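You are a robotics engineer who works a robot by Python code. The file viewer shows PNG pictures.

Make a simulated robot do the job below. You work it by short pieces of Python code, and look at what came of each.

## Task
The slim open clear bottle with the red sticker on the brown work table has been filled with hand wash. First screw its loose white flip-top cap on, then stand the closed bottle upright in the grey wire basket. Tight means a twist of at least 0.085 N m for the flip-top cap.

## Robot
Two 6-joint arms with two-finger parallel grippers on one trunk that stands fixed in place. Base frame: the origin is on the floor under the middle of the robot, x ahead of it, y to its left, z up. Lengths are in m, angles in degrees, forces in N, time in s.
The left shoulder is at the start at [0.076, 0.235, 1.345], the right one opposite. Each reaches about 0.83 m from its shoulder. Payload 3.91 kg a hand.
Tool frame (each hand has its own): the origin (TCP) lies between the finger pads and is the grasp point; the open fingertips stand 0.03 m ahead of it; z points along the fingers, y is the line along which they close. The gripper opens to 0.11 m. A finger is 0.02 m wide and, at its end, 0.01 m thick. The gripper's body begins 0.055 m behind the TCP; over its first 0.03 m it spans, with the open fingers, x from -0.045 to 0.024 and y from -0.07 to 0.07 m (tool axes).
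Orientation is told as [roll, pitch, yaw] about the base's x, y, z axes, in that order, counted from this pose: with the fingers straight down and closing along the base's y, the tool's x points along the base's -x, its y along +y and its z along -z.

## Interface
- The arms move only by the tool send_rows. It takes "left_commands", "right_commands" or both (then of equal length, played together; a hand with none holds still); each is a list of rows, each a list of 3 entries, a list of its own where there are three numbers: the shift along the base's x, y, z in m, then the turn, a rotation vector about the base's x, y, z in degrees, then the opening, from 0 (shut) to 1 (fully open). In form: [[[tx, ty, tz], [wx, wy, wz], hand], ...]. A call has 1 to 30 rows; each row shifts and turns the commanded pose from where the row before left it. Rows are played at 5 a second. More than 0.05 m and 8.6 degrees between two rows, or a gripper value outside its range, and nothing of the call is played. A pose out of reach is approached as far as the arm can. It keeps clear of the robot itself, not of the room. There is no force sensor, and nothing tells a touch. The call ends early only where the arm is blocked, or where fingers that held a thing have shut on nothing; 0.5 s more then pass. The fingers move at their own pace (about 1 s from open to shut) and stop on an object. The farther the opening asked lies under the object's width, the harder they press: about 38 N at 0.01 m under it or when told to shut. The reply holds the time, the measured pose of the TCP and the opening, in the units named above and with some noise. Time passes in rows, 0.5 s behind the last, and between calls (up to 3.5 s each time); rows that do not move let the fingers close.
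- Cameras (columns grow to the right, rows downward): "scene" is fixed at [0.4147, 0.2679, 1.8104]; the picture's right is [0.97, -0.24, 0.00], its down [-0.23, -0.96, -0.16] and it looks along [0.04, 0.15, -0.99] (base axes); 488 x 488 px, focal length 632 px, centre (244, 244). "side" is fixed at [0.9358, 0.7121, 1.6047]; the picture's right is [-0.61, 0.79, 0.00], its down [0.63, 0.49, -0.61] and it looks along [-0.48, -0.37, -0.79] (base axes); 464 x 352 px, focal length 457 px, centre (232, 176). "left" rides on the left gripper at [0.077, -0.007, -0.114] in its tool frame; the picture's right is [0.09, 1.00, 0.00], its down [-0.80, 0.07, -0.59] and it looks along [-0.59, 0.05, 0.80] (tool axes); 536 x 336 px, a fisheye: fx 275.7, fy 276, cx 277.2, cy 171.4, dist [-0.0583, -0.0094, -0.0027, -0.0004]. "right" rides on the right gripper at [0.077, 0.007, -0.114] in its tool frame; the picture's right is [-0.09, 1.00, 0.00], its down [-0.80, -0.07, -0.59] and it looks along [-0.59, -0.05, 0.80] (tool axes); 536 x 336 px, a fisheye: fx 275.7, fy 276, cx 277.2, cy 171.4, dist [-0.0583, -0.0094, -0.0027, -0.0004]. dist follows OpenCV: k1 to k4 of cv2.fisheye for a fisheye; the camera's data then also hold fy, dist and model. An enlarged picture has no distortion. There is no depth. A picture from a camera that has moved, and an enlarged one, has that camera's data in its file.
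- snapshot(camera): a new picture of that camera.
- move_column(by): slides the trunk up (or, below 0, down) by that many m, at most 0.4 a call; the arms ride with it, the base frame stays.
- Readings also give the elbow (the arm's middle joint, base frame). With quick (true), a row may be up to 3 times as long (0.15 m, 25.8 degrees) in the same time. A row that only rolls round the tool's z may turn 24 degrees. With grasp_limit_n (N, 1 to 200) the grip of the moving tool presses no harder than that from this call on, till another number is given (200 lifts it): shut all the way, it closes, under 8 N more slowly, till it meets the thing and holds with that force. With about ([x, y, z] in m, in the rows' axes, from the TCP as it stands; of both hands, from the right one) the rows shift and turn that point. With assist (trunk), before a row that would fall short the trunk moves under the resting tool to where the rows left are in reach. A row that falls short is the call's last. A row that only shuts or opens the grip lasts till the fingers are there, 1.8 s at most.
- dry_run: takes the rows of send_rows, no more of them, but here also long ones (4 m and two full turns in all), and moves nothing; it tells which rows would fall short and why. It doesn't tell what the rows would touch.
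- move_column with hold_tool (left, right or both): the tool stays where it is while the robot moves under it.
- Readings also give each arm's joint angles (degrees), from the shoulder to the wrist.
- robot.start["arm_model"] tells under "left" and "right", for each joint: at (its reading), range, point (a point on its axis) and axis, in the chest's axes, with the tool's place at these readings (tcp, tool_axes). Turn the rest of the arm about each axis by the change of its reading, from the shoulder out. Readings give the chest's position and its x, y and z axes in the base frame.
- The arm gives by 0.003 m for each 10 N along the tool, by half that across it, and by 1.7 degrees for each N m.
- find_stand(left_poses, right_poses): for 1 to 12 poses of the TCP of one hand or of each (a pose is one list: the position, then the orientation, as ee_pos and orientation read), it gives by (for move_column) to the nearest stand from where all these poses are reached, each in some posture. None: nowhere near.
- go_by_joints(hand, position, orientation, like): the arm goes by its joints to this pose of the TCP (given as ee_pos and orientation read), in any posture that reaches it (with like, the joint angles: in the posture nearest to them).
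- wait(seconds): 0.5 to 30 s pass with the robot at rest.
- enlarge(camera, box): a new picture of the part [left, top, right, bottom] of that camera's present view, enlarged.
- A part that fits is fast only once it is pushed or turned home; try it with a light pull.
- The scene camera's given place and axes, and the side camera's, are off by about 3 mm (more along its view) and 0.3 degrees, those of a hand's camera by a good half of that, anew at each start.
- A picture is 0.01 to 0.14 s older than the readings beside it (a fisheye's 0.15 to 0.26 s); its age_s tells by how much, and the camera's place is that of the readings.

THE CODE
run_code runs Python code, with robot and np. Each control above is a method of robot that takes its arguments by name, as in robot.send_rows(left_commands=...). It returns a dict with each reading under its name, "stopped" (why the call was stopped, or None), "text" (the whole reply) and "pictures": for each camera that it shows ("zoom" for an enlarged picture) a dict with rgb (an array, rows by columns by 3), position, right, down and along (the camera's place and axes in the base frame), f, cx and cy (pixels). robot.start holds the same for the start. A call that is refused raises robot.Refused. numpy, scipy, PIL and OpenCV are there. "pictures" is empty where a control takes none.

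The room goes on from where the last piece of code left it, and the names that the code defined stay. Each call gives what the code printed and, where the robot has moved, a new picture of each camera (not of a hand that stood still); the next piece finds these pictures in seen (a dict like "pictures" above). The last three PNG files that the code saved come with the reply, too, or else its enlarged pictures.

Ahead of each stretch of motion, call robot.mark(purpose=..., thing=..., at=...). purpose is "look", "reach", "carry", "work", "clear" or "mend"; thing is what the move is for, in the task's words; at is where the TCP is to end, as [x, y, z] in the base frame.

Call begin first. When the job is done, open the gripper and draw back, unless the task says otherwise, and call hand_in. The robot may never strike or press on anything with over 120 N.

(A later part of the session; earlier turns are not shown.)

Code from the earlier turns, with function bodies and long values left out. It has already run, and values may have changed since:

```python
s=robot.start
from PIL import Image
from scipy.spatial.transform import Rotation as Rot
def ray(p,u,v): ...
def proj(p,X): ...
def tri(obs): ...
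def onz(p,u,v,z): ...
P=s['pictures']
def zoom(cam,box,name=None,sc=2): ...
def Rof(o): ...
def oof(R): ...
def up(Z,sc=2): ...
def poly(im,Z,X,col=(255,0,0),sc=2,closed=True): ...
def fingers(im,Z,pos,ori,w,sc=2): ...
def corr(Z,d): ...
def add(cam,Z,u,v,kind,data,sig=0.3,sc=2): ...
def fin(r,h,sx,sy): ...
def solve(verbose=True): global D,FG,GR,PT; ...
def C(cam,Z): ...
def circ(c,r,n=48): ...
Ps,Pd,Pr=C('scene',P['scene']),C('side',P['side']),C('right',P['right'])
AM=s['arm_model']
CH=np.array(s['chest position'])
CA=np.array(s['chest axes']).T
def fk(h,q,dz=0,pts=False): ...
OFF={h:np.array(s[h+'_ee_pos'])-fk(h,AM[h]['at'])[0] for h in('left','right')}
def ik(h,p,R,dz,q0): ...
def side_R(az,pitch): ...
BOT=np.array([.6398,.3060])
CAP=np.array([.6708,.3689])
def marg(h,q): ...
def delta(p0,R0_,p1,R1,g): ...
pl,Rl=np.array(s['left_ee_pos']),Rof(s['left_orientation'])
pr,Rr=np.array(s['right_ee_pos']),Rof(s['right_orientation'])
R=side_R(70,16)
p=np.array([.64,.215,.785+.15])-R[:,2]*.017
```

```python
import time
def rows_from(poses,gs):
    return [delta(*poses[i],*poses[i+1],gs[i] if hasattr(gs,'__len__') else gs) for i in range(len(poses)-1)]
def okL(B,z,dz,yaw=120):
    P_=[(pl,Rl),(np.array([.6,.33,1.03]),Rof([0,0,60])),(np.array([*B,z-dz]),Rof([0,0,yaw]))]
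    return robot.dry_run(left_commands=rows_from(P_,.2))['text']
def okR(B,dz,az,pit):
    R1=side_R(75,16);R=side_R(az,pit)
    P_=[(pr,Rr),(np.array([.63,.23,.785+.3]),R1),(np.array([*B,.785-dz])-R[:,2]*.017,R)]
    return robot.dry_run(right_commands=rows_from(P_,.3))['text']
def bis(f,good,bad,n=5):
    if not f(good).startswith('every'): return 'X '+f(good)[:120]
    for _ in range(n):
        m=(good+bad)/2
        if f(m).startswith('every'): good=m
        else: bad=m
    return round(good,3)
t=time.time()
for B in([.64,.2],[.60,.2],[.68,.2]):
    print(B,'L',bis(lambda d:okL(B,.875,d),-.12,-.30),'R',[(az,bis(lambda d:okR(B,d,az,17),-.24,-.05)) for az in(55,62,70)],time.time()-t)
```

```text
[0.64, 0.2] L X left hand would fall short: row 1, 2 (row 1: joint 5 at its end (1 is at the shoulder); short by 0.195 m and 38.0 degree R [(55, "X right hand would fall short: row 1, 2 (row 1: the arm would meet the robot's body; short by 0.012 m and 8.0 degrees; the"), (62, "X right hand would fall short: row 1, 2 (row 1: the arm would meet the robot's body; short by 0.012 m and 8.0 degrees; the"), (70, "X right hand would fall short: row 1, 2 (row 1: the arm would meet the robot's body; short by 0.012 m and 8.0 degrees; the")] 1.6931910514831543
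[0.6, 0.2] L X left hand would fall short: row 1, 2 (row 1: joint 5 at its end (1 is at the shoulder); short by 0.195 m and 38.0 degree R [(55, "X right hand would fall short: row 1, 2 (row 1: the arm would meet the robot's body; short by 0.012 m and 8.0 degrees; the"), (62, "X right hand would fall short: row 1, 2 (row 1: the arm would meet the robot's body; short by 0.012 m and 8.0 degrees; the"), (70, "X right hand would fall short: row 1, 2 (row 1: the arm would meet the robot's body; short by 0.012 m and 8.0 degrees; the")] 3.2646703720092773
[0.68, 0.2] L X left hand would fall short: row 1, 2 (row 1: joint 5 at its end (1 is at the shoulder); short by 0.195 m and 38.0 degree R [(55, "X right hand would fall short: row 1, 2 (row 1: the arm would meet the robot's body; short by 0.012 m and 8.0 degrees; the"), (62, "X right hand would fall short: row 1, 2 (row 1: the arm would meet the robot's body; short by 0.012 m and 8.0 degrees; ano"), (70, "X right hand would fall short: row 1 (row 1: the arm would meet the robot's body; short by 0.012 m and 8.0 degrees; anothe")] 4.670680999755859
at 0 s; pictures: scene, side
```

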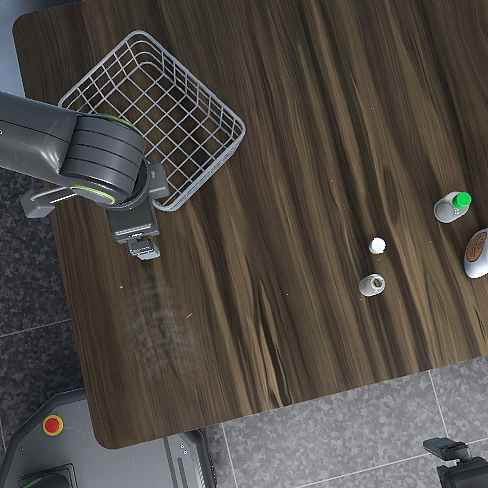

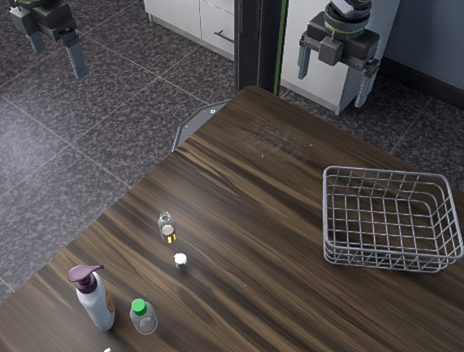

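```python
def FK(h,q,dz=0): p,R=fk(h,q,dz);return p+OFF[h],Rot.from_matrix(R).as_matrix()
def jpath(h,q0,q1,n,dz=0,ease=False):
    ts=np.linspace(0,1,n+1)
    if ease: ts=0.5*ts+0.5*(3*ts**2-2*ts**3)
    return [FK(h,np.array(q0)+(np.array(q1)-q0)*t,dz) for t in ts]
qL0=np.array(AM['left']['at']);qR0=np.array(AM['right']['at'])
qLm,e=ik('left',np.array([.66,.33,1.03]),Rof([0,0,90]),0,[50,10,0,50,10,-100,90]);print(qLm,e)
PLm=jpath('left',qL0,qLm,8);PLm[0]=(pl,Rl)
print([(p.round(2).tolist(),oof(R).round().tolist()) for p,R in PLm])
def okL(B,z,dz,yaw=120):
    return robot.dry_run(left_commands=rows_from(PLm+[(np.array([*B,z-dz]),Rof([0,0,yaw]))],.2))['text']
Rg=side_R(82,16);pg=np.array([*BOT,.785+.34])-Rg[:,2]*.017
def okR(B,dz,az,pit):
    R=side_R(az,pit)
    P_=[(pr,Rr),(pg,Rg),(np.array([*B,.785-dz])-R[:,2]*.017,R)]
    return robot.dry_run(right_commands=rows_from(P_,.3))['text']
for B in([.64,.2],[.60,.2],[.68,.2],[.66,.23]):
    print(B,'L',bis(lambda d:okL(B,.875,d),-.12,-.30),'R',[(az,bis(lambda d:okR(B,d,az,17),-.24,-.05)) for az in(55,62,70)])
```

```text
[  49.94899599   20.7314261     0.           55.99370649   19.2060388
 -106.48764151   90.48470296] 1.4581739275508477e-11
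[([0.33, 0.46, 1.06], [-0.0, 0.0, 0.0]), ([0.38, 0.49, 1.05], [0.0, -7.0, 15.0]), ([0.43, 0.51, 1.05], [-2.0, -11.0, 30.0]), ([0.48, 0.52, 1.04], [-6.0, -12.0, 44.0]), ([0.52, 0.51, 1.03], [-9.0, -9.0, 57.0]), ([0.56, 0.49, 1.02], [-9.0, -6.0, 68.0]), ([0.6, 0.45, 1.02], [-8.0, -2.0, 77.0]), ([0.63, 0.39, 1.02], [-4.0, -0.0, 84.0]), ([0.66, 0.33, 1.03], [-0.0, -0.0, 90.0])]
[0.64, 0.2] L -0.176 R [(55, "X right hand would fall short: row 2 (row 2: the arm would meet the robot's body; short by 0.136 m and 25.0 degrees; the l"), (62, "X right hand would fall short: row 2 (row 2: the arm would meet the robot's body; short by 0.134 m and 18.0 degrees; the l"), (70, "X right hand would fall short: row 2 (row 2: the arm would meet the robot's body; short by 0.122 m and 10.0 degrees; the l")]
[0.6, 0.2] L -0.131 R [(55, "X right hand would fall short: row 2 (row 2: the arm would meet the robot's body; short by 0.145 m and 26.0 degrees; the l"), (62, "X right hand would fall short: row 2 (row 2: the arm would meet the robot's body; short by 0.144 m and 19.0 degrees; the l"), (70, "X right hand would fall short: row 2 (row 2: the arm would meet the robot's body; short by 0.141 m and 11.0 degrees; the l")]
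[0.68, 0.2] L -0.244 R [(55, "X right hand would fall short: row 2 (row 2: the arm would meet the robot's body; short by 0.13 m and 24.0 degrees; the la"), (62, -0.181), (70, -0.216)]
[0.66, 0.23] L -0.204 R [(55, "X right hand would fall short: row 2 (row 2: the arm would meet the robot's body; short by 0.115 m and 25.0 degrees; the l"), (62, "X right hand would fall short: row 2 (row 2: the arm would meet the robot's body; short by 0.109 m and 17.0 degrees; the l"), (70, -0.21)]
at 0 s; pictures: scene, side
```

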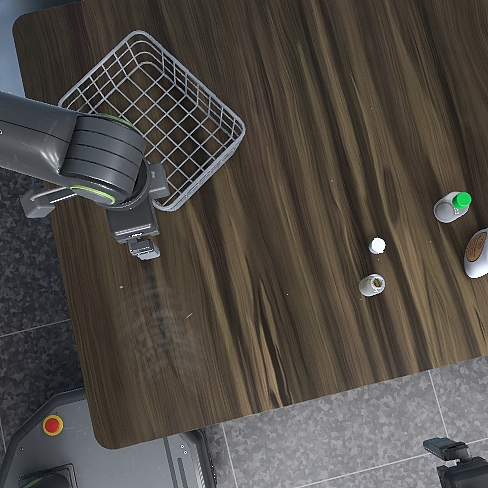

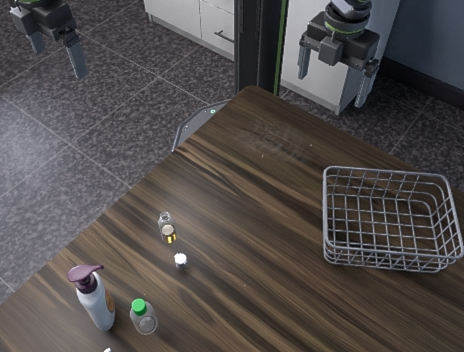

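```python
def Rpose(B,z,az,pit=17,back=0,fw=.017):
    R=side_R(az,pit);return np.array([*B,z])-R[:,2]*(fw+back),R
def Lpose(B,z,yaw): return np.array([*B,z]),Rof([0,0,yaw])
def slerp(A,B,t): return A[0]+(B[0]-A[0])*t,Rot.from_rotvec(Rot.from_matrix(B[1]@A[1].T).as_rotvec()*t).as_matrix()@A[1]
def test(dz1,az1,W,dz2,az2):
    Lp=Lpose(CAP,.797-dz1,90);q,e=ik('left',*Lp,0,qLm)
    L=jpath('left',qL0,q,8);L[0]=(pl,Rl);L[-1]=Lp
    Rp=Rpose(BOT,.785-dz1,az1,back=.04)
    R=[slerp((pr,Rr),Rp,t) for t in np.linspace(0,1,9)]
    L+=[Lpose(CAP,.783-dz1,90),Lpose([.675,.29],.878-dz2,120),Lpose(W,.878-dz2,150),Lpose(W,.862-dz2,150)]
    R+=[Rpose(BOT,.785-dz1,az1)]+[Rpose(W,.785-dz2,az2)]*3
    for y in range(120,-181,-30): L.append(Lpose(W,.855-dz2,y));R.append(R[-1])
    print(dz1,az1,W,dz2,az2,robot.dry_run(left_commands=rows_from(L,[.5]*9+[.2]*30),right_commands=rows_from(R,[.7]*9+[.29]*30))['text'])
    print('   L',q.round(1),ik('left',*L[11],0,qLm)[0].round(1))
    print('   R',*[ik('right',*R[i],0,[55,-20,0,40,65,-45,100])[0].round(1) for i in(8,9,10)])
test(-.33,81,[.68,.2],-.22,63)
test(-.325,80,[.685,.205],-.225,63)
test(-.33,81,[.68,.215],-.22,65)
```

```text
-0.33 81 [0.68, 0.2] -0.22 63 right hand would fall short: row 9, 10 (row 9: the arm would meet the robot's body; short by 0.039 m and 1.0 degrees; another posture of the arm reaches the last pose; with assist the robot looks for a place from which the rows are in reach)
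   L [  58.4   27.4    0.    54.4   23.  -114.6   88.2] [  59.7    8.9    0.    55.6   12.6 -113.8  159.9]
   R [ 57.3 -21.1   0.   42.7  58.2 -57.4 111.2] [ 69.2 -22.1   0.   19.4  71.8 -47.6  98. ] [ 48.6 -17.5   0.   34.4  65.7 -38.3  98.1]
-0.325 80 [0.685, 0.205] -0.225 63 right hand would fall short: row 8, 9, 10 (row 8: the arm would meet the robot's body; short by 0.006 m and 3.0 degrees; another posture of the arm reaches the last pose; with assist the robot looks for a place from which the rows are in reach)
   L [  58.    27.2    0.    54.3   22.9 -114.    88.1] [  60.9    9.6    0.    53.8   13.1 -113.3  159.4]
   R [ 56.1 -21.6   0.   43.6  57.  -56.6 111.6] [ 67.8 -22.4   0.   20.9  70.4 -46.7  98.9] [ 50.8 -17.5   0.   31.5  67.6 -37.4  97. ]
-0.33 81 [0.68, 0.215] -0.22 65 right hand would fall short: row 9, 10 (row 9: the arm would meet the robot's body; short by 0.039 m and 1.0 degrees; another posture of the arm reaches the last pose; with assist the robot looks for a place from which the rows are in reach)
   L [  58.4   27.4    0.    54.4   23.  -114.6   88.2] [  59.3   10.5    0.    55.9   13.5 -113.9  158.9]
   R [ 57.3 -21.1   0.   42.7  58.2 -57.4 111.2] [ 69.2 -22.1   0.   19.4  71.8 -47.6  98. ] [ 53.4 -17.7   0.   25.8  72.9 -37.3  91.2]
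at 0 s; pictures: scene, side
```

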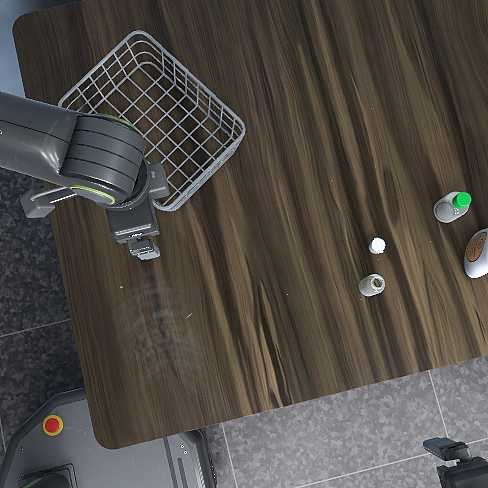

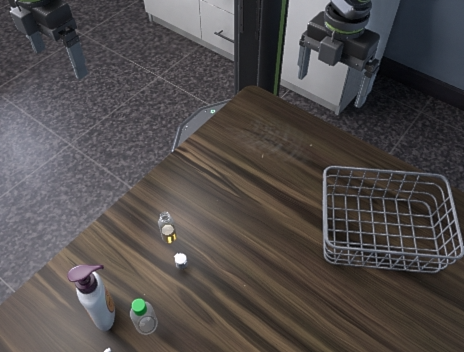

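```python
def Rpath(goal,n,bulge=(.03,-.02,0)):
    out=[]
    for t in np.linspace(0,1,n+1):
        p,R=slerp((pr,Rr),goal,t);out.append((p+np.array(bulge)*np.sin(np.pi*t),R))
    return out
for dz in(-.30,-.31,-.32,-.33,-.345):
    o=f'{dz}'
    for az in(76,78,80,82,84):
        g=Rpose(BOT,.785-dz,az,fw=.018)
        tx=robot.dry_run(right_commands=rows_from(Rpath(g,6)+[Rpose([.685,.205],.785+.225,64,fw=.018)],.7))['text']
        q,e=ik('right',*g,0,[55,-20,0,40,65,-45,100])
        o+=f"\n    {az} {q.round(1)} {'ok' if tx.startswith('every') else tx[28:110]}"
    print(o)
```

```text
-0.3
    76 [ 66.1 -23.    0.   18.7  72.4 -42.7  95.5]  row 3, 4, 5, 6, 7 (row 3: the arm is stretched; short by 0.021 m and 10.0 degrees
    78 [ 67.3 -22.8   0.   16.8  73.9 -43.2  93.7]  row 3, 4, 5, 6, 7 (row 3: joint 3 at its end (1 is at the shoulder); short by 0.0
    80 [ 72.8 -22.2   0.    7.   82.7 -43.4  85.6]  row 3, 4, 5, 6, 7 (row 3: joint 3 at its end (1 is at the shoulder); short by 0.0
    82 [ 72.9 -22.    0.    7.   82.3 -44.3  85.4]  row 3, 4, 5, 6 (row 3: the arm is stretched; short by 0.039 m and 18.0 degrees; a
    84 [ 73.  -21.8   0.    7.   82.  -45.2  85.2]  row 3, 4, 5, 6 (row 3: the arm is stretched; short by 0.042 m and 19.0 degrees; a
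-0.31
    76 [ 65.3 -23.    0.   22.   69.4 -44.1  99.1]  row 3, 4, 6, 7 (row 3: the arm is stretched; short by 0.015 m and 7.0 degrees; an
    78 [ 65.4 -23.    0.   22.   69.1 -44.6  98.8]  row 3, 4, 5, 7 (row 3: the arm is stretched; short by 0.026 m and 13.0 degrees; a
    80 [ 70.4 -22.1   0.   13.2  77.2 -45.   91.5]  row 3, 4, 5, 6 (row 3: the arm is stretched; short by 0.032 m and 15.0 degrees; a
    82 [ 73.9 -21.7   0.    7.   82.3 -45.4  86.4]  row 3, 4, 5, 6 (row 3: the arm is stretched; short by 0.037 m and 17.0 degrees; a
    84 [ 74.  -21.6   0.    7.   82.  -46.2  86.2]  row 3, 4, 5, 6 (row 3: joint 3 at its end (1 is at the shoulder); short by 0.042 
-0.32
    76 [ 64.8 -23.    0.   24.8  67.  -45.4 102.1]  row 3, 4, 6, 7 (row 3: the arm is stretched; short by 0.015 m and 7.0 degrees; an
    78 [ 65.  -23.    0.   24.7  66.9 -45.8 101.7]  row 3, 4, 5, 6, 7 (row 3: the arm is stretched; short by 0.022 m and 10.0 degrees
    80 [ 67.9 -22.3   0.   19.7  71.5 -46.4  97.5]  row 3, 4, 5 (row 3: the arm is stretched; short by 0.028 m and 14.0 degrees; anot
    82 [ 74.9 -21.5   0.    7.   82.3 -46.4  87.5]  row 3, 4, 5, 6 (row 3: the arm is stretched; short by 0.036 m and 16.0 degrees; a
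    84 [ 75.1 -21.3   0.    7.   82.  -47.2  87.2]  row 3, 4, 5, 6 (row 3: the arm is stretched; short by 0.041 m and 19.0 degrees; a
-0.33
    76 [ 64.6 -23.    0.   27.2  65.1 -46.6 104.8]  row 3, 4, 6, 7 (row 3: the arm is stretched; short by 0.009 m and 3.0 degrees; an
    78 [ 64.8 -23.    0.   27.1  65.  -47.  104.4]  row 3, 4, 6, 7 (row 3: joint 3 at its end (1 is at the shoulder); short by 0.022 
    80 [ 66.7 -22.5   0.   23.8  68.1 -47.6 101.4]  row 3, 4, 5, 7 (row 3: the arm is stretched; short by 0.029 m and 13.0 degrees; a
    82 [ 71.  -21.6   0.   16.1  74.7 -48.1  95.3]  row 3, 4, 5, 6 (row 3: joint 3 at its end (1 is at the shoulder); short by 0.035 
    84 [ 76.1 -21.1   0.    7.   82.  -48.2  88.2]  row 3, 4, 5, 6 (row 3: the arm is stretched; short by 0.04 m and 19.0 degrees; an
-0.345
    76 [ 64.5 -23.    0.   30.4  62.6 -48.3 108.5]  row 6, 7 (row 6: the arm would meet the robot's body; short by 0.02 m and 8.0 deg
    78 [ 64.7 -23.    0.   30.2  62.6 -48.6 108. ]  row 3, 4, 6, 7 (row 3: the arm is stretched; short by 0.016 m and 7.0 degrees; an
    80 [ 65.9 -22.6   0.   28.2  64.6 -49.2 105.9]  row 3, 4, 5, 6, 7 (row 3: joint 3 at its end (1 is at the shoulder); short by 0.0
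    82 [ 69.  -21.8   0.   22.8  69.4 -49.9 101.5]  row 3, 4, 5 (row 3: the arm is stretched; short by 0.034 m and 16.0 degrees; anot
    84 [ 74.1 -21.    0.   13.5  77.  -50.1  94.4]  row 3, 4, 5, 6 (row 3: the arm is stretched; short by 0.039 m and 18.0 degrees; a
at 0 s; pictures: scene, side
```

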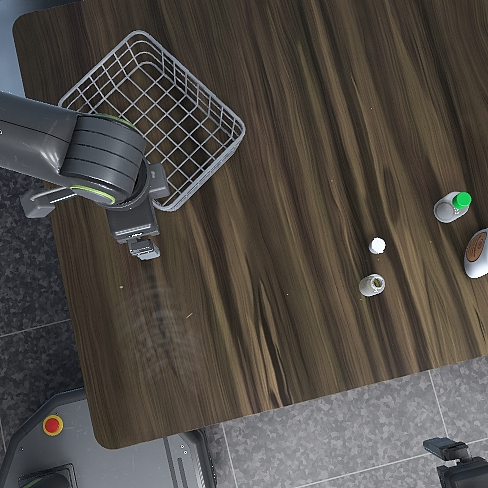

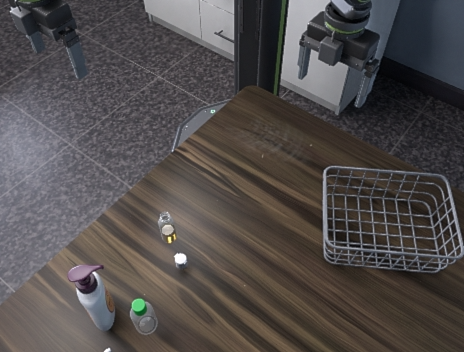

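```python
W=np.array([.685,.203]);gW=Rpose(W,.785+.225,64,fw=.018);qW,e=ik('right',*gW,0,[55,-20,0,40,65,-45,100]);print(qW.round(1))
for dz in(-.315,-.325,-.335,-.345):
    o=f'{dz}'
    for az in(79,80,81,82,83):
        g=Rpose(BOT,.785-dz,az,fw=.018)
        q,e=ik('right',*g,0,[55,-20,0,40,65,-45,100])
        A=jpath('right',qR0,q,12);A[0]=(pr,Rr);A[-1]=g
        Bp=jpath('right',q,qW,6);Bp[-1]=gW
        tx=robot.dry_run(right_commands=rows_from(A+Bp[1:],.7))['text']
        o+=f"\n    {az} {q.round(1)} {'ok' if tx.startswith('every') else tx[28:130]}"
    print(o)
```

```text
[ 51.  -17.    0.   31.4  68.3 -38.7  96.3]
-0.315
    79 [ 66.6 -22.7   0.   21.   70.2 -45.5  98.2]  row 10, 11, 12 (row 10: the arm would meet the robot's body; short by 0.011 m and 9.0 degrees; anothe
    80 [ 68.8 -22.2   0.   17.   73.8 -45.8  95. ] ok
    81 [ 73.4 -21.8   0.    8.9  80.8 -45.6  88.5]  row 12, 13 (row 12: joint 2 at its end (1 is at the shoulder); short by 0.011 m and 10.0 degrees; ano
    82 [ 74.4 -21.6   0.    7.   82.3 -45.9  87. ]  row 11, 12 (row 11: joint 3 at its end (1 is at the shoulder); short by 0.008 m and 6.0 degrees; anot
    83 [ 74.5 -21.5   0.    7.   82.1 -46.3  86.8]  row 11, 12, 13 (row 11: joint 3 at its end (1 is at the shoulder); short by 0.005 m and 3.0 degrees; 
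-0.325
    79 [ 65.5 -22.8   0.   24.8  66.9 -46.7 102. ]  row 8, 9, 10, 11, 12, 13 (row 8: the arm would meet the robot's body; short by 0.009 m and 5.0 degree
    80 [ 67.2 -22.4   0.   21.9  69.6 -47.   99.6] ok
    81 [ 69.3 -22.    0.   18.2  72.9 -47.3  96.5] ok
    82 [ 72.8 -21.5   0.   12.   78.1 -47.3  91.7]  row 12 (row 12: joint 2 at its end (1 is at the shoulder); short by 0.01 m and 9.0 degrees; another p
    83 [ 75.5 -21.3   0.    7.   82.1 -47.3  87.8]  row 11, 12, 13 (row 11: joint 3 at its end (1 is at the shoulder); short by 0.005 m and 3.0 degrees; 
-0.335
    79 [ 64.9 -22.9   0.   27.8  64.4 -47.8 105.1]  row 7, 8, 9, 10, 11, 12, 13 (row 7: the arm would meet the robot's body; short by 0.006 m and 3.0 deg
    80 [ 66.4 -22.5   0.   25.4  66.8 -48.2 103. ]  row 10, 11, 12 (row 10: the arm would meet the robot's body; short by 0.006 m and 4.0 degrees; anothe
    81 [ 68.  -22.1   0.   22.5  69.4 -48.5 100.6] ok
    82 [ 70.1 -21.7   0.   18.8  72.5 -48.7  97.7] ok
    83 [ 73.2 -21.3   0.   13.2  77.2 -48.8  93.4]  row 12 (row 12: the arm is stretched; short by 0.004 m and 3.0 degrees; another posture of the arm re
-0.345
    79 [ 64.7 -23.    0.   30.1  62.6 -48.8 107.7]  row 7, 8, 9, 10, 11, 12, 13 (row 7: the arm would meet the robot's body; short by 0.009 m and 4.0 deg
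    80 [ 65.9 -22.6   0.   28.2  64.6 -49.2 105.9]  row 9, 10, 11, 12 (row 9: the arm would meet the robot's body; short by 0.005 m and 3.0 degrees; anot
    81 [ 67.3 -22.2   0.   25.7  66.9 -49.5 103.9] ok
    82 [ 69.  -21.8   0.   22.8  69.4 -49.9 101.5] ok
    83 [ 71.  -21.4   0.   19.1  72.5 -50.1  98.6] ok
at 0 s; pictures: scene, side
```

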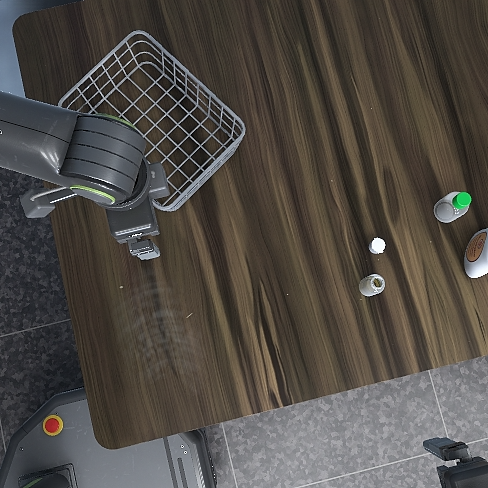

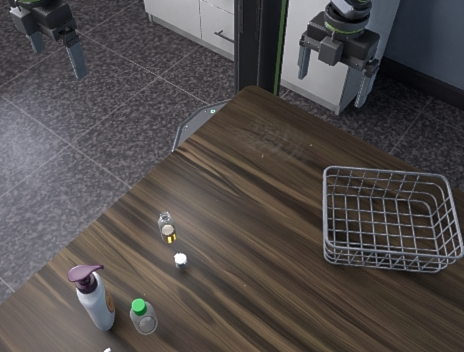

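```python
gR=Rpose(BOT,.788+.335,81.5,fw=.018);qRg,e=ik('right',*gR,0,[55,-20,0,40,65,-45,100])
gL=Lpose(CAP,.783+.335,90);qLg,e=ik('left',*gL,0,qLm)
n=24
A=jpath('right',qR0,qRg,n,ease=True);A[0]=(pr,Rr);A[-1]=gR
L=jpath('left',qL0,qLg,n,ease=True);L[0]=(pl,Rl);L[-1]=gL
rl=rows_from(L,np.linspace(1,.45,n));rr=rows_from(A,np.linspace(1,.6,n))
print(max(np.linalg.norm(r[1]) for r in rl+rr),max(np.linalg.norm(r[0]) for r in rl+rr))
tx=robot.dry_run(left_commands=rl,right_commands=rr)['text'];print(tx)
if tx.startswith('every'):
    robot.mark(purpose='reach',thing='white flip-top cap and the clear bottle',at=[*map(float,CAP),.783])
    r=robot.send_rows(left_commands=rl,right_commands=rr);print(r['text'],r['stopped']);print(gR[0],oof(gR[1]),gL[0])
```

```text
6.762649003688212 0.02121053112211624
every row is in reach
t: 6.3
left_ee_pos: [0.6668, 0.3676, 1.1203]
left_orientation: [0.4, -0.1, 90.2]
left_width: 0.0489
left_joint angles: [56.9, 27.2, 0.0, 56.4, 23.1, -115.0, 88.8]
left_elbow: [0.3904, 0.3496, 1.2099]
right_ee_pos: [0.641, 0.2915, 1.1265]
right_orientation: [-0.8, 73.0, -99.0]
right_width: 0.0661
right_joint angles: [71.5, -21.8, 0.0, 16.9, 74.0, -48.0, 96.7]
right_elbow: [0.3715, -0.0521, 1.2361]
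left joints allow a turn about the tool's z of: [260.0, -80.0]
right joints allow a turn about the tool's z of: [70.0, -270.0]
trunk travel left (down, up): [-0.84, 0.1]
chest position: [0.0079, 0.0031, 1.3442]
chest axes: [[1.0, 0.0, -0.0055], [0.0, 1.0, -0.0022], [0.0055, 0.0022, 1.0]] None
[0.63725568 0.28897559 1.12826269] [  0.   73.  -98.5] [0.6708 0.3689 1.118 ]
at 6 s; pictures: scene, right, left, side
```

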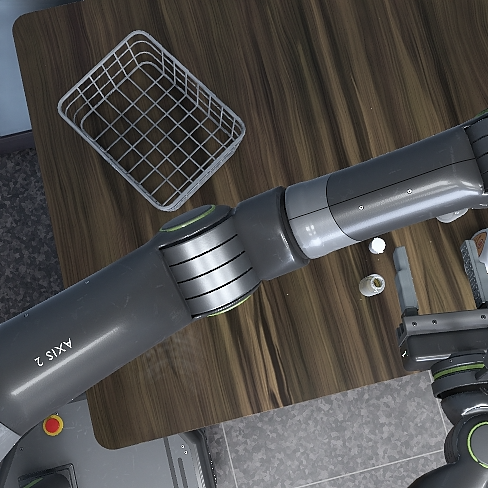

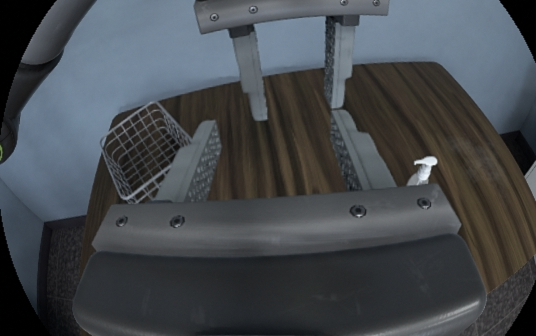

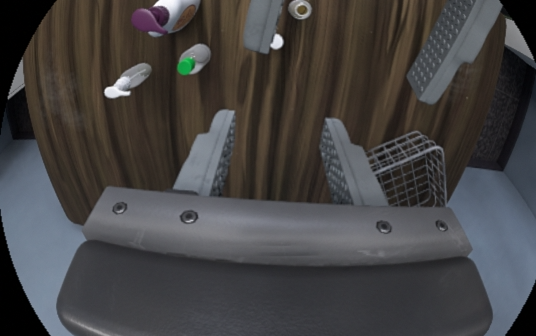

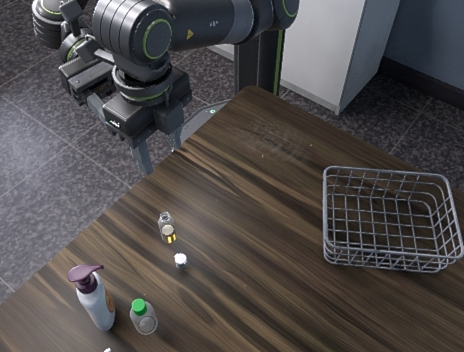

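```python
r=robot.move_column(by=-.328);print(r['text'],r['stopped'])
S1=zoom('side',[125,195,235,280],'a')
Lc=zoom('left',[190,30,370,200],'b')
Rc=zoom('right',[190,20,370,200],'c')
```

```text
t: 10.6
left_ee_pos: [0.6678, 0.367, 0.7916]
left_orientation: [0.4, -0.1, 90.2]
left_width: 0.0489
left_joint angles: [57.3, 27.2, 0.0, 55.9, 23.0, -114.8, 88.6]
left_elbow: [0.3916, 0.3505, 0.8839]
right_ee_pos: [0.6392, 0.29, 0.7993]
right_orientation: [-0.7, 72.9, -99.0]
right_width: 0.0661
right_joint angles: [71.3, -21.8, 0.0, 17.5, 73.4, -48.0, 97.4]
right_elbow: [0.3678, -0.0479, 0.9084]
trunk travel left (down, up): [-0.512, 0.428]
chest position: [0.0059, 0.0021, 1.0161]
chest axes: [[1.0, 0.0, -0.0054], [0.0, 1.0, -0.0021], [0.0054, 0.0021, 1.0]] None
at 11 s; pictures: scene, right, left, side, a.png, b.png, c.png
```

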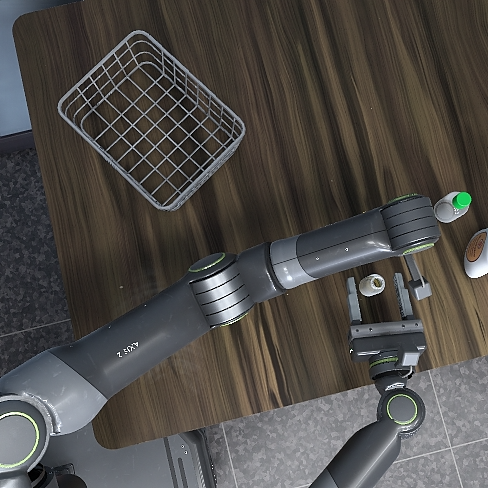

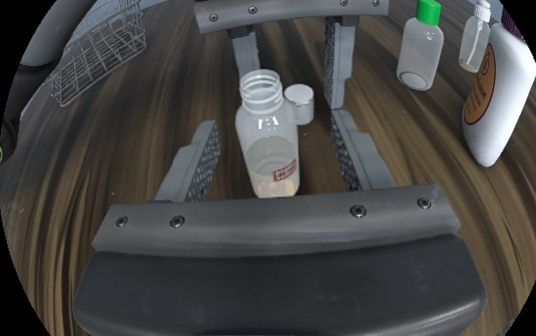

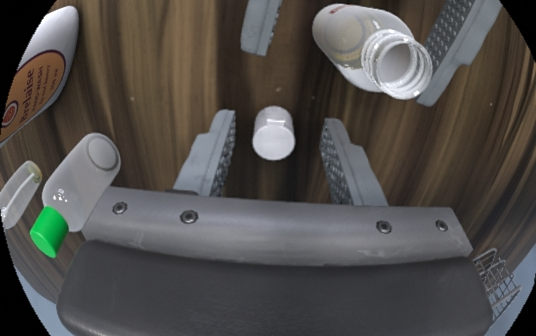

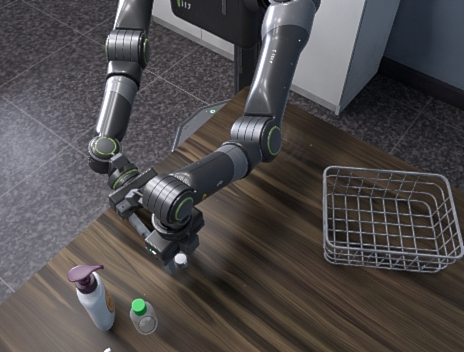

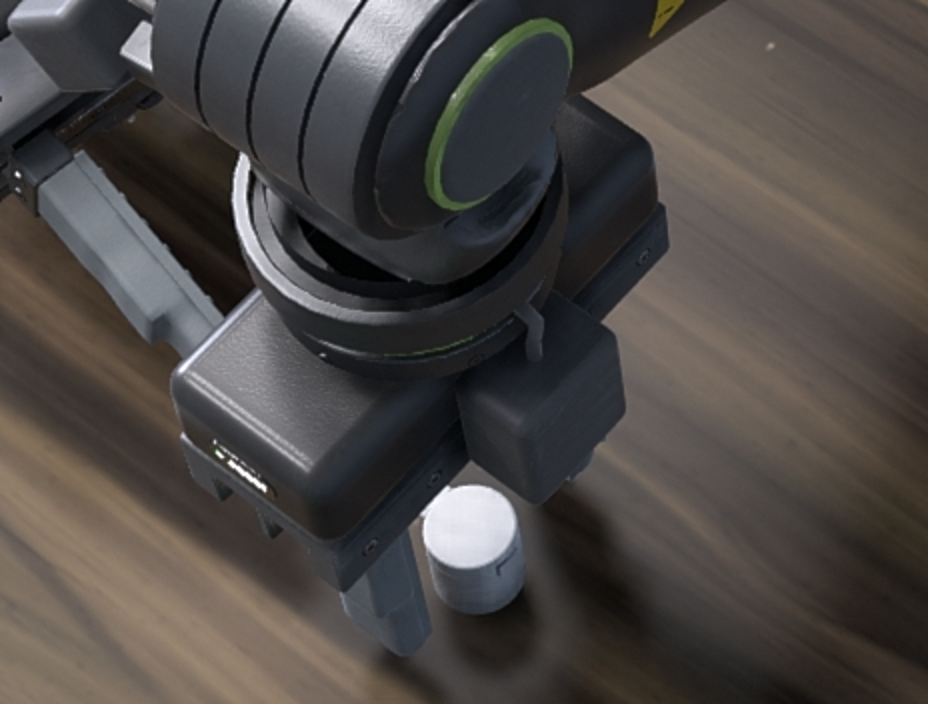

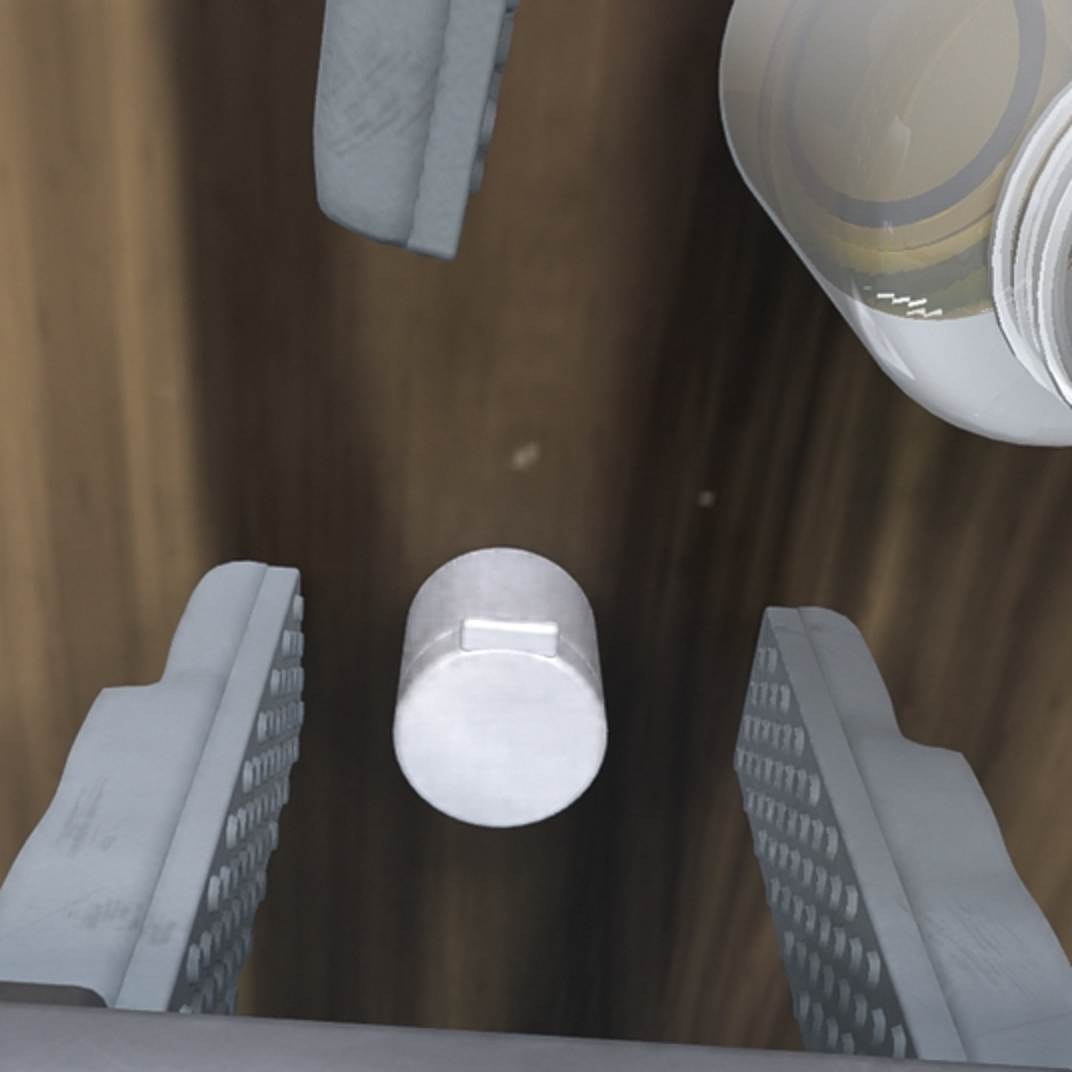

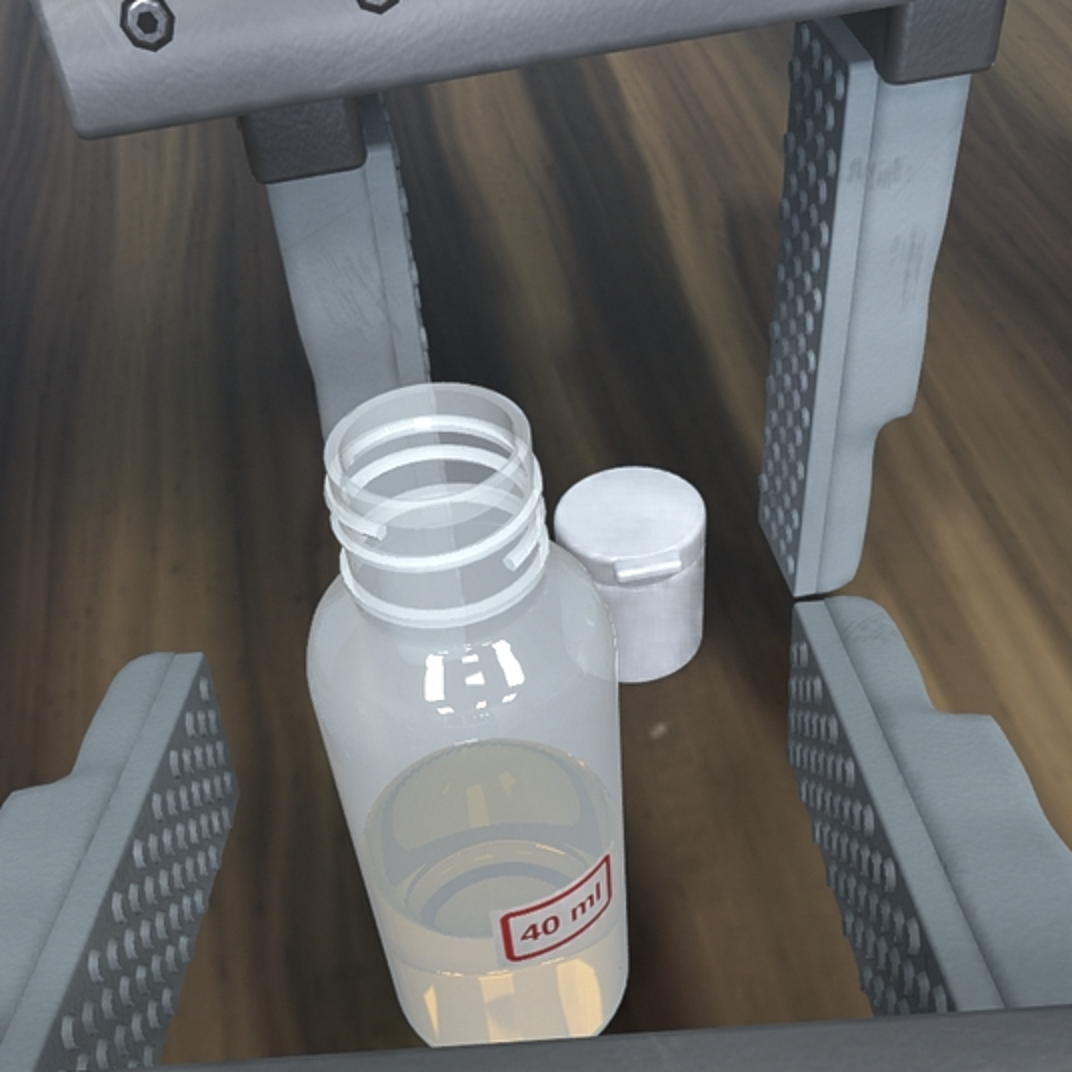

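```python
r1=r
Lm=zoom('left',[320,0,450,120])
for nm,cam,Z in zip('abc',('left','left','right'),(Lm,Lc,Rc)):
    Q=C(cam,Z);im=up(Z)
    for z,rad in((.834,.009),(.8215,.0095),(.806,.016),(.751,.016)): poly(im,Q,circ([*BOT,z],rad))
    for z,rad in((.7729,.0113),(.749,.0113)): poly(im,Q,circ([*CAP,z],rad))
    for h in('left','right'): fingers(im,Q,r[h+'_ee_pos'],r[h+'_orientation'],r[h+'_width']+.0014)
    Image.fromarray(im).save(nm+'.png')
print(Lc['position'],Lm['position'],Rc['position'])
print(robot.snapshot(camera='left')['text'])
```

```text
[0.6752 0.2902 0.9052] [0.6752 0.2902 0.9052] [0.6347 0.2035 0.9052]
taken
at 11 s; pictures: a.png, b.png, c.png
```

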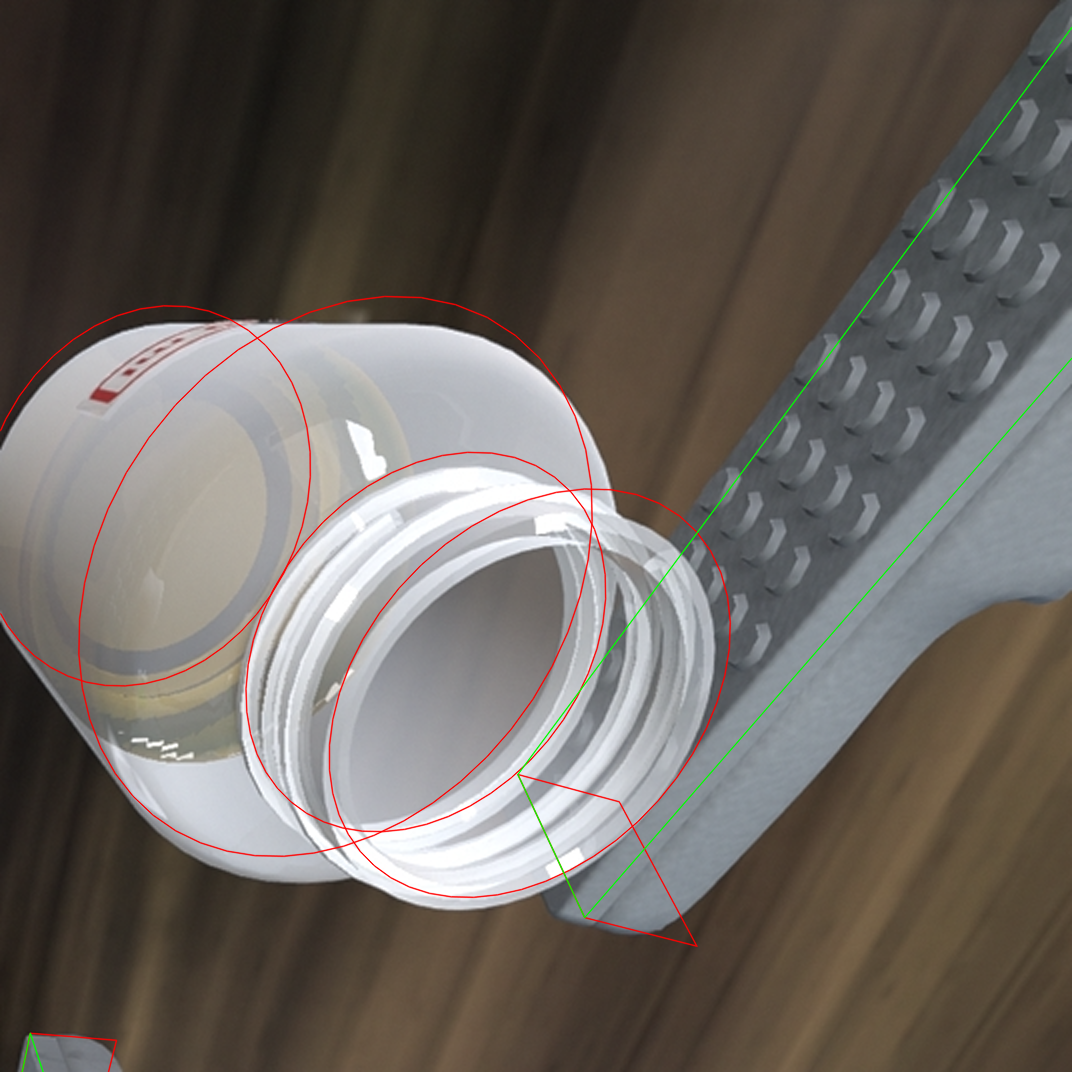

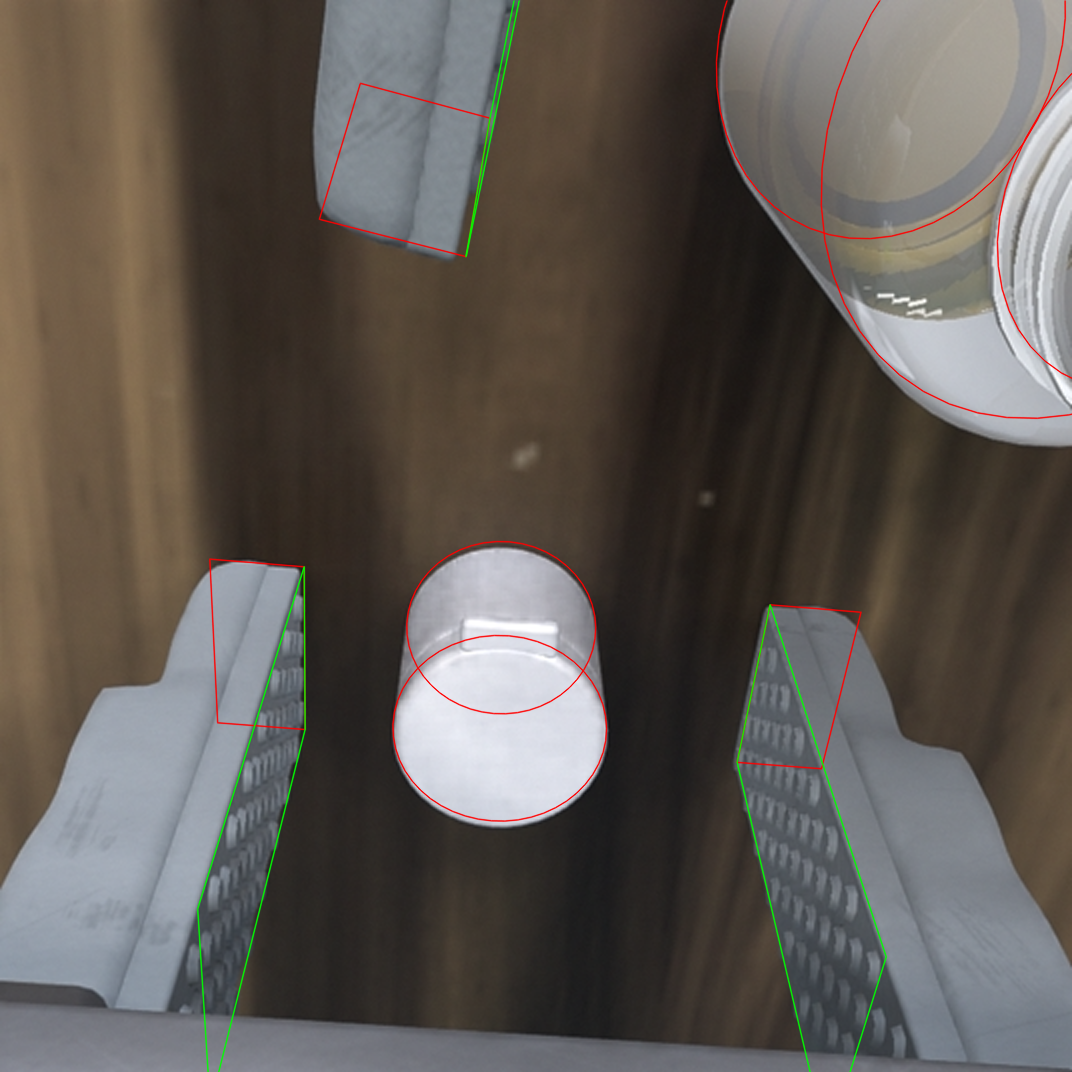

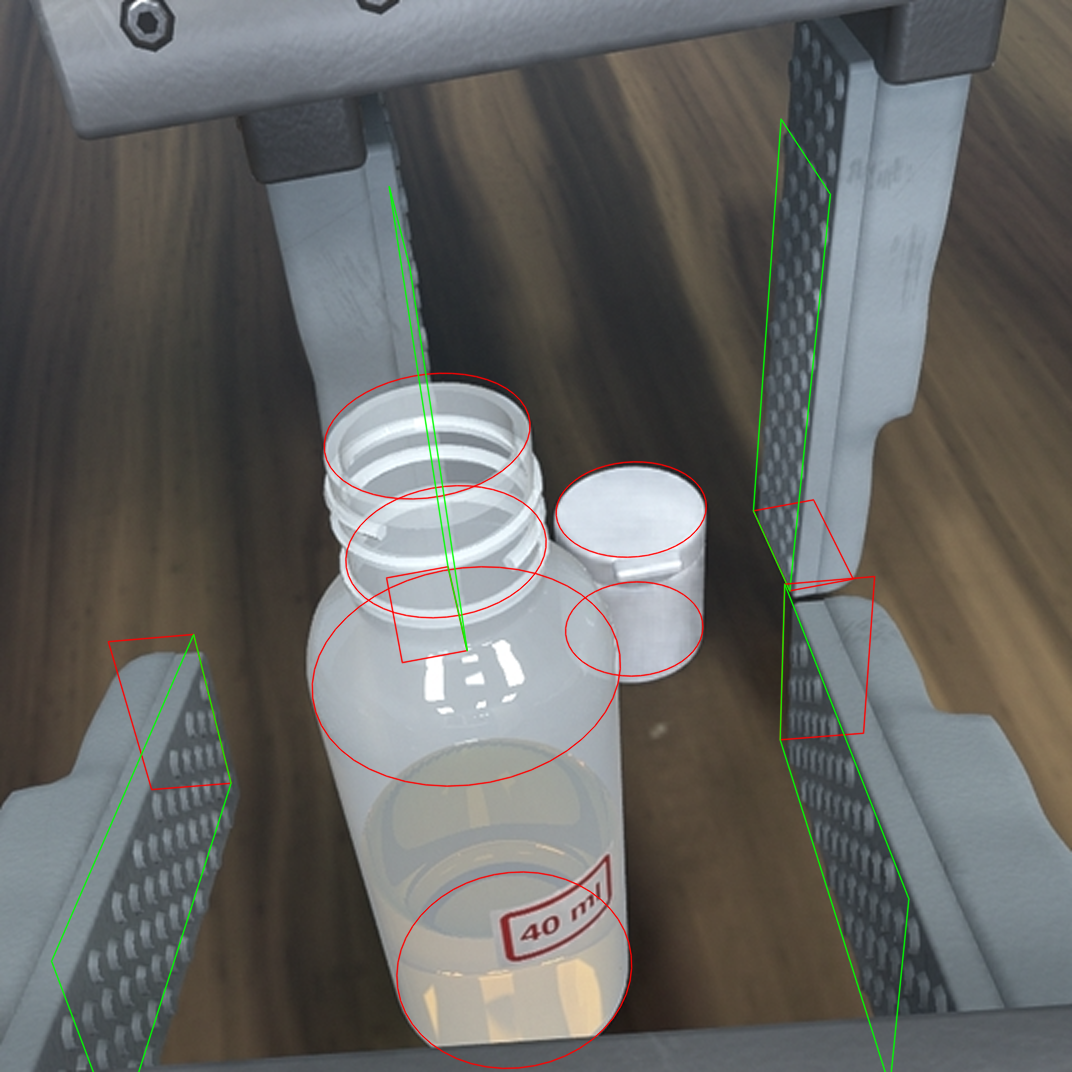

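```python
def camR(Z):
    Cm=np.stack([Z['right'],Z['down'],Z['along']],1);U,_,Vt=np.linalg.svd(Cm);return U@Vt
for h,Z in(('left',Lc),('right',Rc)):
    for rd,ZZ in((s,P[h]),(r1,Z),(r1,seen[h])):
        R=Rof(rd[h+'_orientation']);print(h,(R.T@(ZZ['position']-rd[h+'_ee_pos'])).round(4),(R.T@camR(ZZ)).T.round(4).tolist())
for h in('left','right'):
    p,R=fk(h,r1[h+'_joint angles']);p=CA.T@(p-CH);CA2=np.array(r1['chest axes']).T
    print(h,CA2@p+r1['chest position']+OFF[h],r1[h+'_ee_pos'])
```

```text
left [ 0.0768 -0.0065 -0.1143] [[0.086, 0.9963, -0.0015], [-0.8011, 0.0682, -0.5947], [-0.5924, 0.0523, 0.804]]
left [ 0.0766 -0.0063 -0.1138] [[0.0859, 0.9963, 0.0026], [-0.8011, 0.0706, -0.5943], [-0.5923, 0.049, 0.8042]]
left [ 0.0766 -0.0063 -0.1138] [[0.0859, 0.9963, 0.0026], [-0.8011, 0.0706, -0.5943], [-0.5923, 0.049, 0.8042]]
right [ 0.0775  0.0075 -0.1131] [[-0.0895, 0.996, 0.0037], [-0.8008, -0.0697, -0.5948], [-0.5922, -0.0562, 0.8038]]
right [ 0.0759  0.0077 -0.1136] [[-0.0883, 0.9961, -0.0], [-0.8003, -0.0709, -0.5954], [-0.593, -0.0526, 0.8034]]
right [ 0.0759  0.0077 -0.1136] [[-0.0883, 0.9961, -0.0], [-0.8003, -0.0709, -0.5954], [-0.593, -0.0526, 0.8034]]
left [0.66788139 0.36722671 0.7920125 ] [0.6678, 0.367, 0.7916]
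right [0.63951272 0.29088527 0.79952483] [0.6392, 0.29, 0.7993]
at 11 s; pictures: none, as the robot has not moved
```

```python
MR={}
for h,sg in(('left',1),('right',-1)):
    M=np.array([[.0874*sg,.9962,0],[-.8008,.0702*sg,-.5948],[-.5925,.052*sg,.8039]]).T;U,_,Vt=np.linalg.svd(M)
    MR[h]=(np.array([.0767,-.0069*sg,-.1137]),U@Vt)
def tcp_cam(h,Z=None):
    if Z is None: Z=robot.snapshot(camera=h)['pictures'][h]
    R=camR(Z)@MR[h][1].T;return Z['position']-R@MR[h][0],R
def cur(r,h): return np.array(r[h+'_ee_pos']),Rof(r[h+'_orientation'])
def seg(A,B,n,g0,g1=None):
    return rows_from([slerp(A,B,t) for t in np.linspace(0,1,n+1)],np.linspace(g0,g0 if g1 is None else g1,n))
def show(r):
    print('t',r['t'],'stopped',r['stopped'],r['chest position'])
    for h in('left','right'):
        p,R=tcp_cam(h);print(h,r[h+'_ee_pos'],r[h+'_orientation'],r[h+'_width'],r[h+'_joint angles'],'| cam',p.round(4),oof(R).round(1))
show(r1)
CAP=np.array([.6708,.3693])
tL=Lpose(CAP,.784,90);tR=Rpose([.6398,.3063],.788,81.5,fw=.018)
rl=seg(tcp_cam('left'),tL,3,.4,.3);rr=seg(tcp_cam('right'),tR,3,.54,.4)
print(robot.dry_run(left_commands=rl,right_commands=rr)['text'])
r=robot.send_rows(left_commands=rl,right_commands=rr,grasp_limit_n=16);show(r);print(tL[0],tR[0])
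```

```text
t 10.6 stopped None [0.0059, 0.0021, 1.0161]
left [0.6678, 0.367, 0.7916] [0.4, -0.1, 90.2] 0.0489 [57.3, 27.2, 0.0, 55.9, 23.0, -114.8, 88.6] | cam [0.6677 0.367  0.7916] [ 0.2 -0.1 90.1]
right [0.6392, 0.29, 0.7993] [-0.7, 72.9, -99.0] 0.0661 [71.3, -21.8, 0.0, 17.5, 73.4, -48.0, 97.4] | cam [0.6399 0.2897 0.7984] [ -0.9  72.9 -99.2]
every row is in reach
t 11.9 stopped None [0.0059, 0.0021, 1.0161]
left [0.6706, 0.3688, 0.7845] [0.1, 0.1, 89.5] 0.0328 [57.3, 27.2, 0.0, 54.1, 23.0, -113.0, 87.4] | cam [0.671  0.3695 0.783 ] [ 0.1  0.3 89.7]
right [0.6364, 0.2902, 0.7948] [0.2, 73.0, -98.5] 0.0458 [68.9, -22.2, 0.0, 20.8, 70.9, -48.1, 98.9] | cam [0.6369 0.2888 0.7954] [  0.2  73.  -98.5]
[0.6708 0.3693 0.784 ] [0.63725568 0.28927559 0.79326269]
at 12 s; pictures: scene, right, left, side
```

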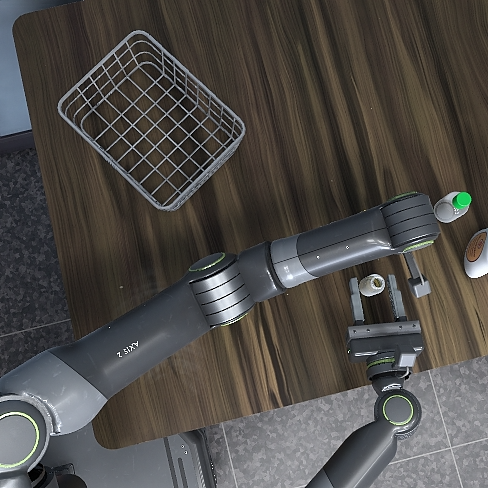

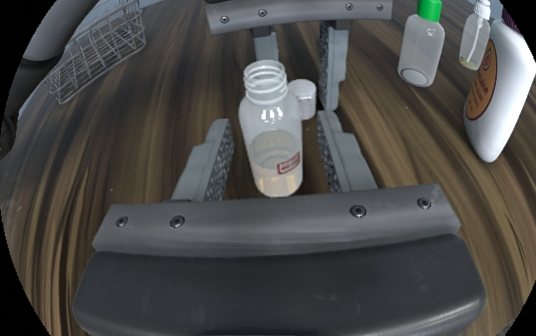

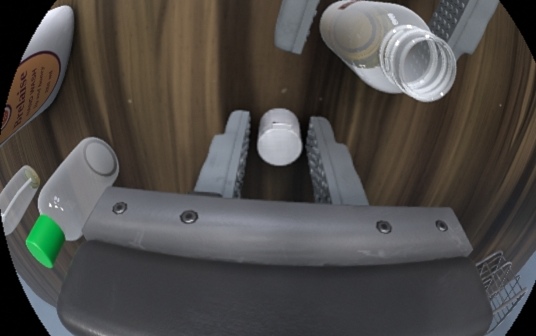

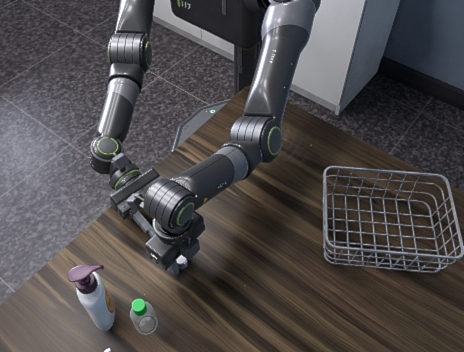

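```python
Z0=[0.,0.,0.]
r=robot.send_rows(left_commands=[[Z0,Z0,0]],right_commands=[[Z0,Z0,0]],grasp_limit_n=16);show(r);r2=r
Lc2=zoom('left',[220,70,340,190],'a')
Rc2=zoom('right',[200,40,360,200],'b')
```

```text
t 13.6 stopped None [0.0059, 0.0022, 1.0161]
left [0.6699, 0.3695, 0.7831] [-0.2, 0.0, 89.9] 0.0224 [57.1, 27.3, 0.0, 54.4, 23.1, -112.8, 87.8] | cam [0.671  0.37   0.7826] [-0.2  0.2 89.9]
right [0.6369, 0.2895, 0.7943] [-0.6, 72.8, -99.2] 0.0297 [69.1, -22.2, 0.0, 20.5, 70.8, -48.1, 99.2] | cam [0.6357 0.2894 0.7939] [ -0.8  72.8 -99.4]
at 14 s; pictures: scene, right, left, side, a.png, b.png
```

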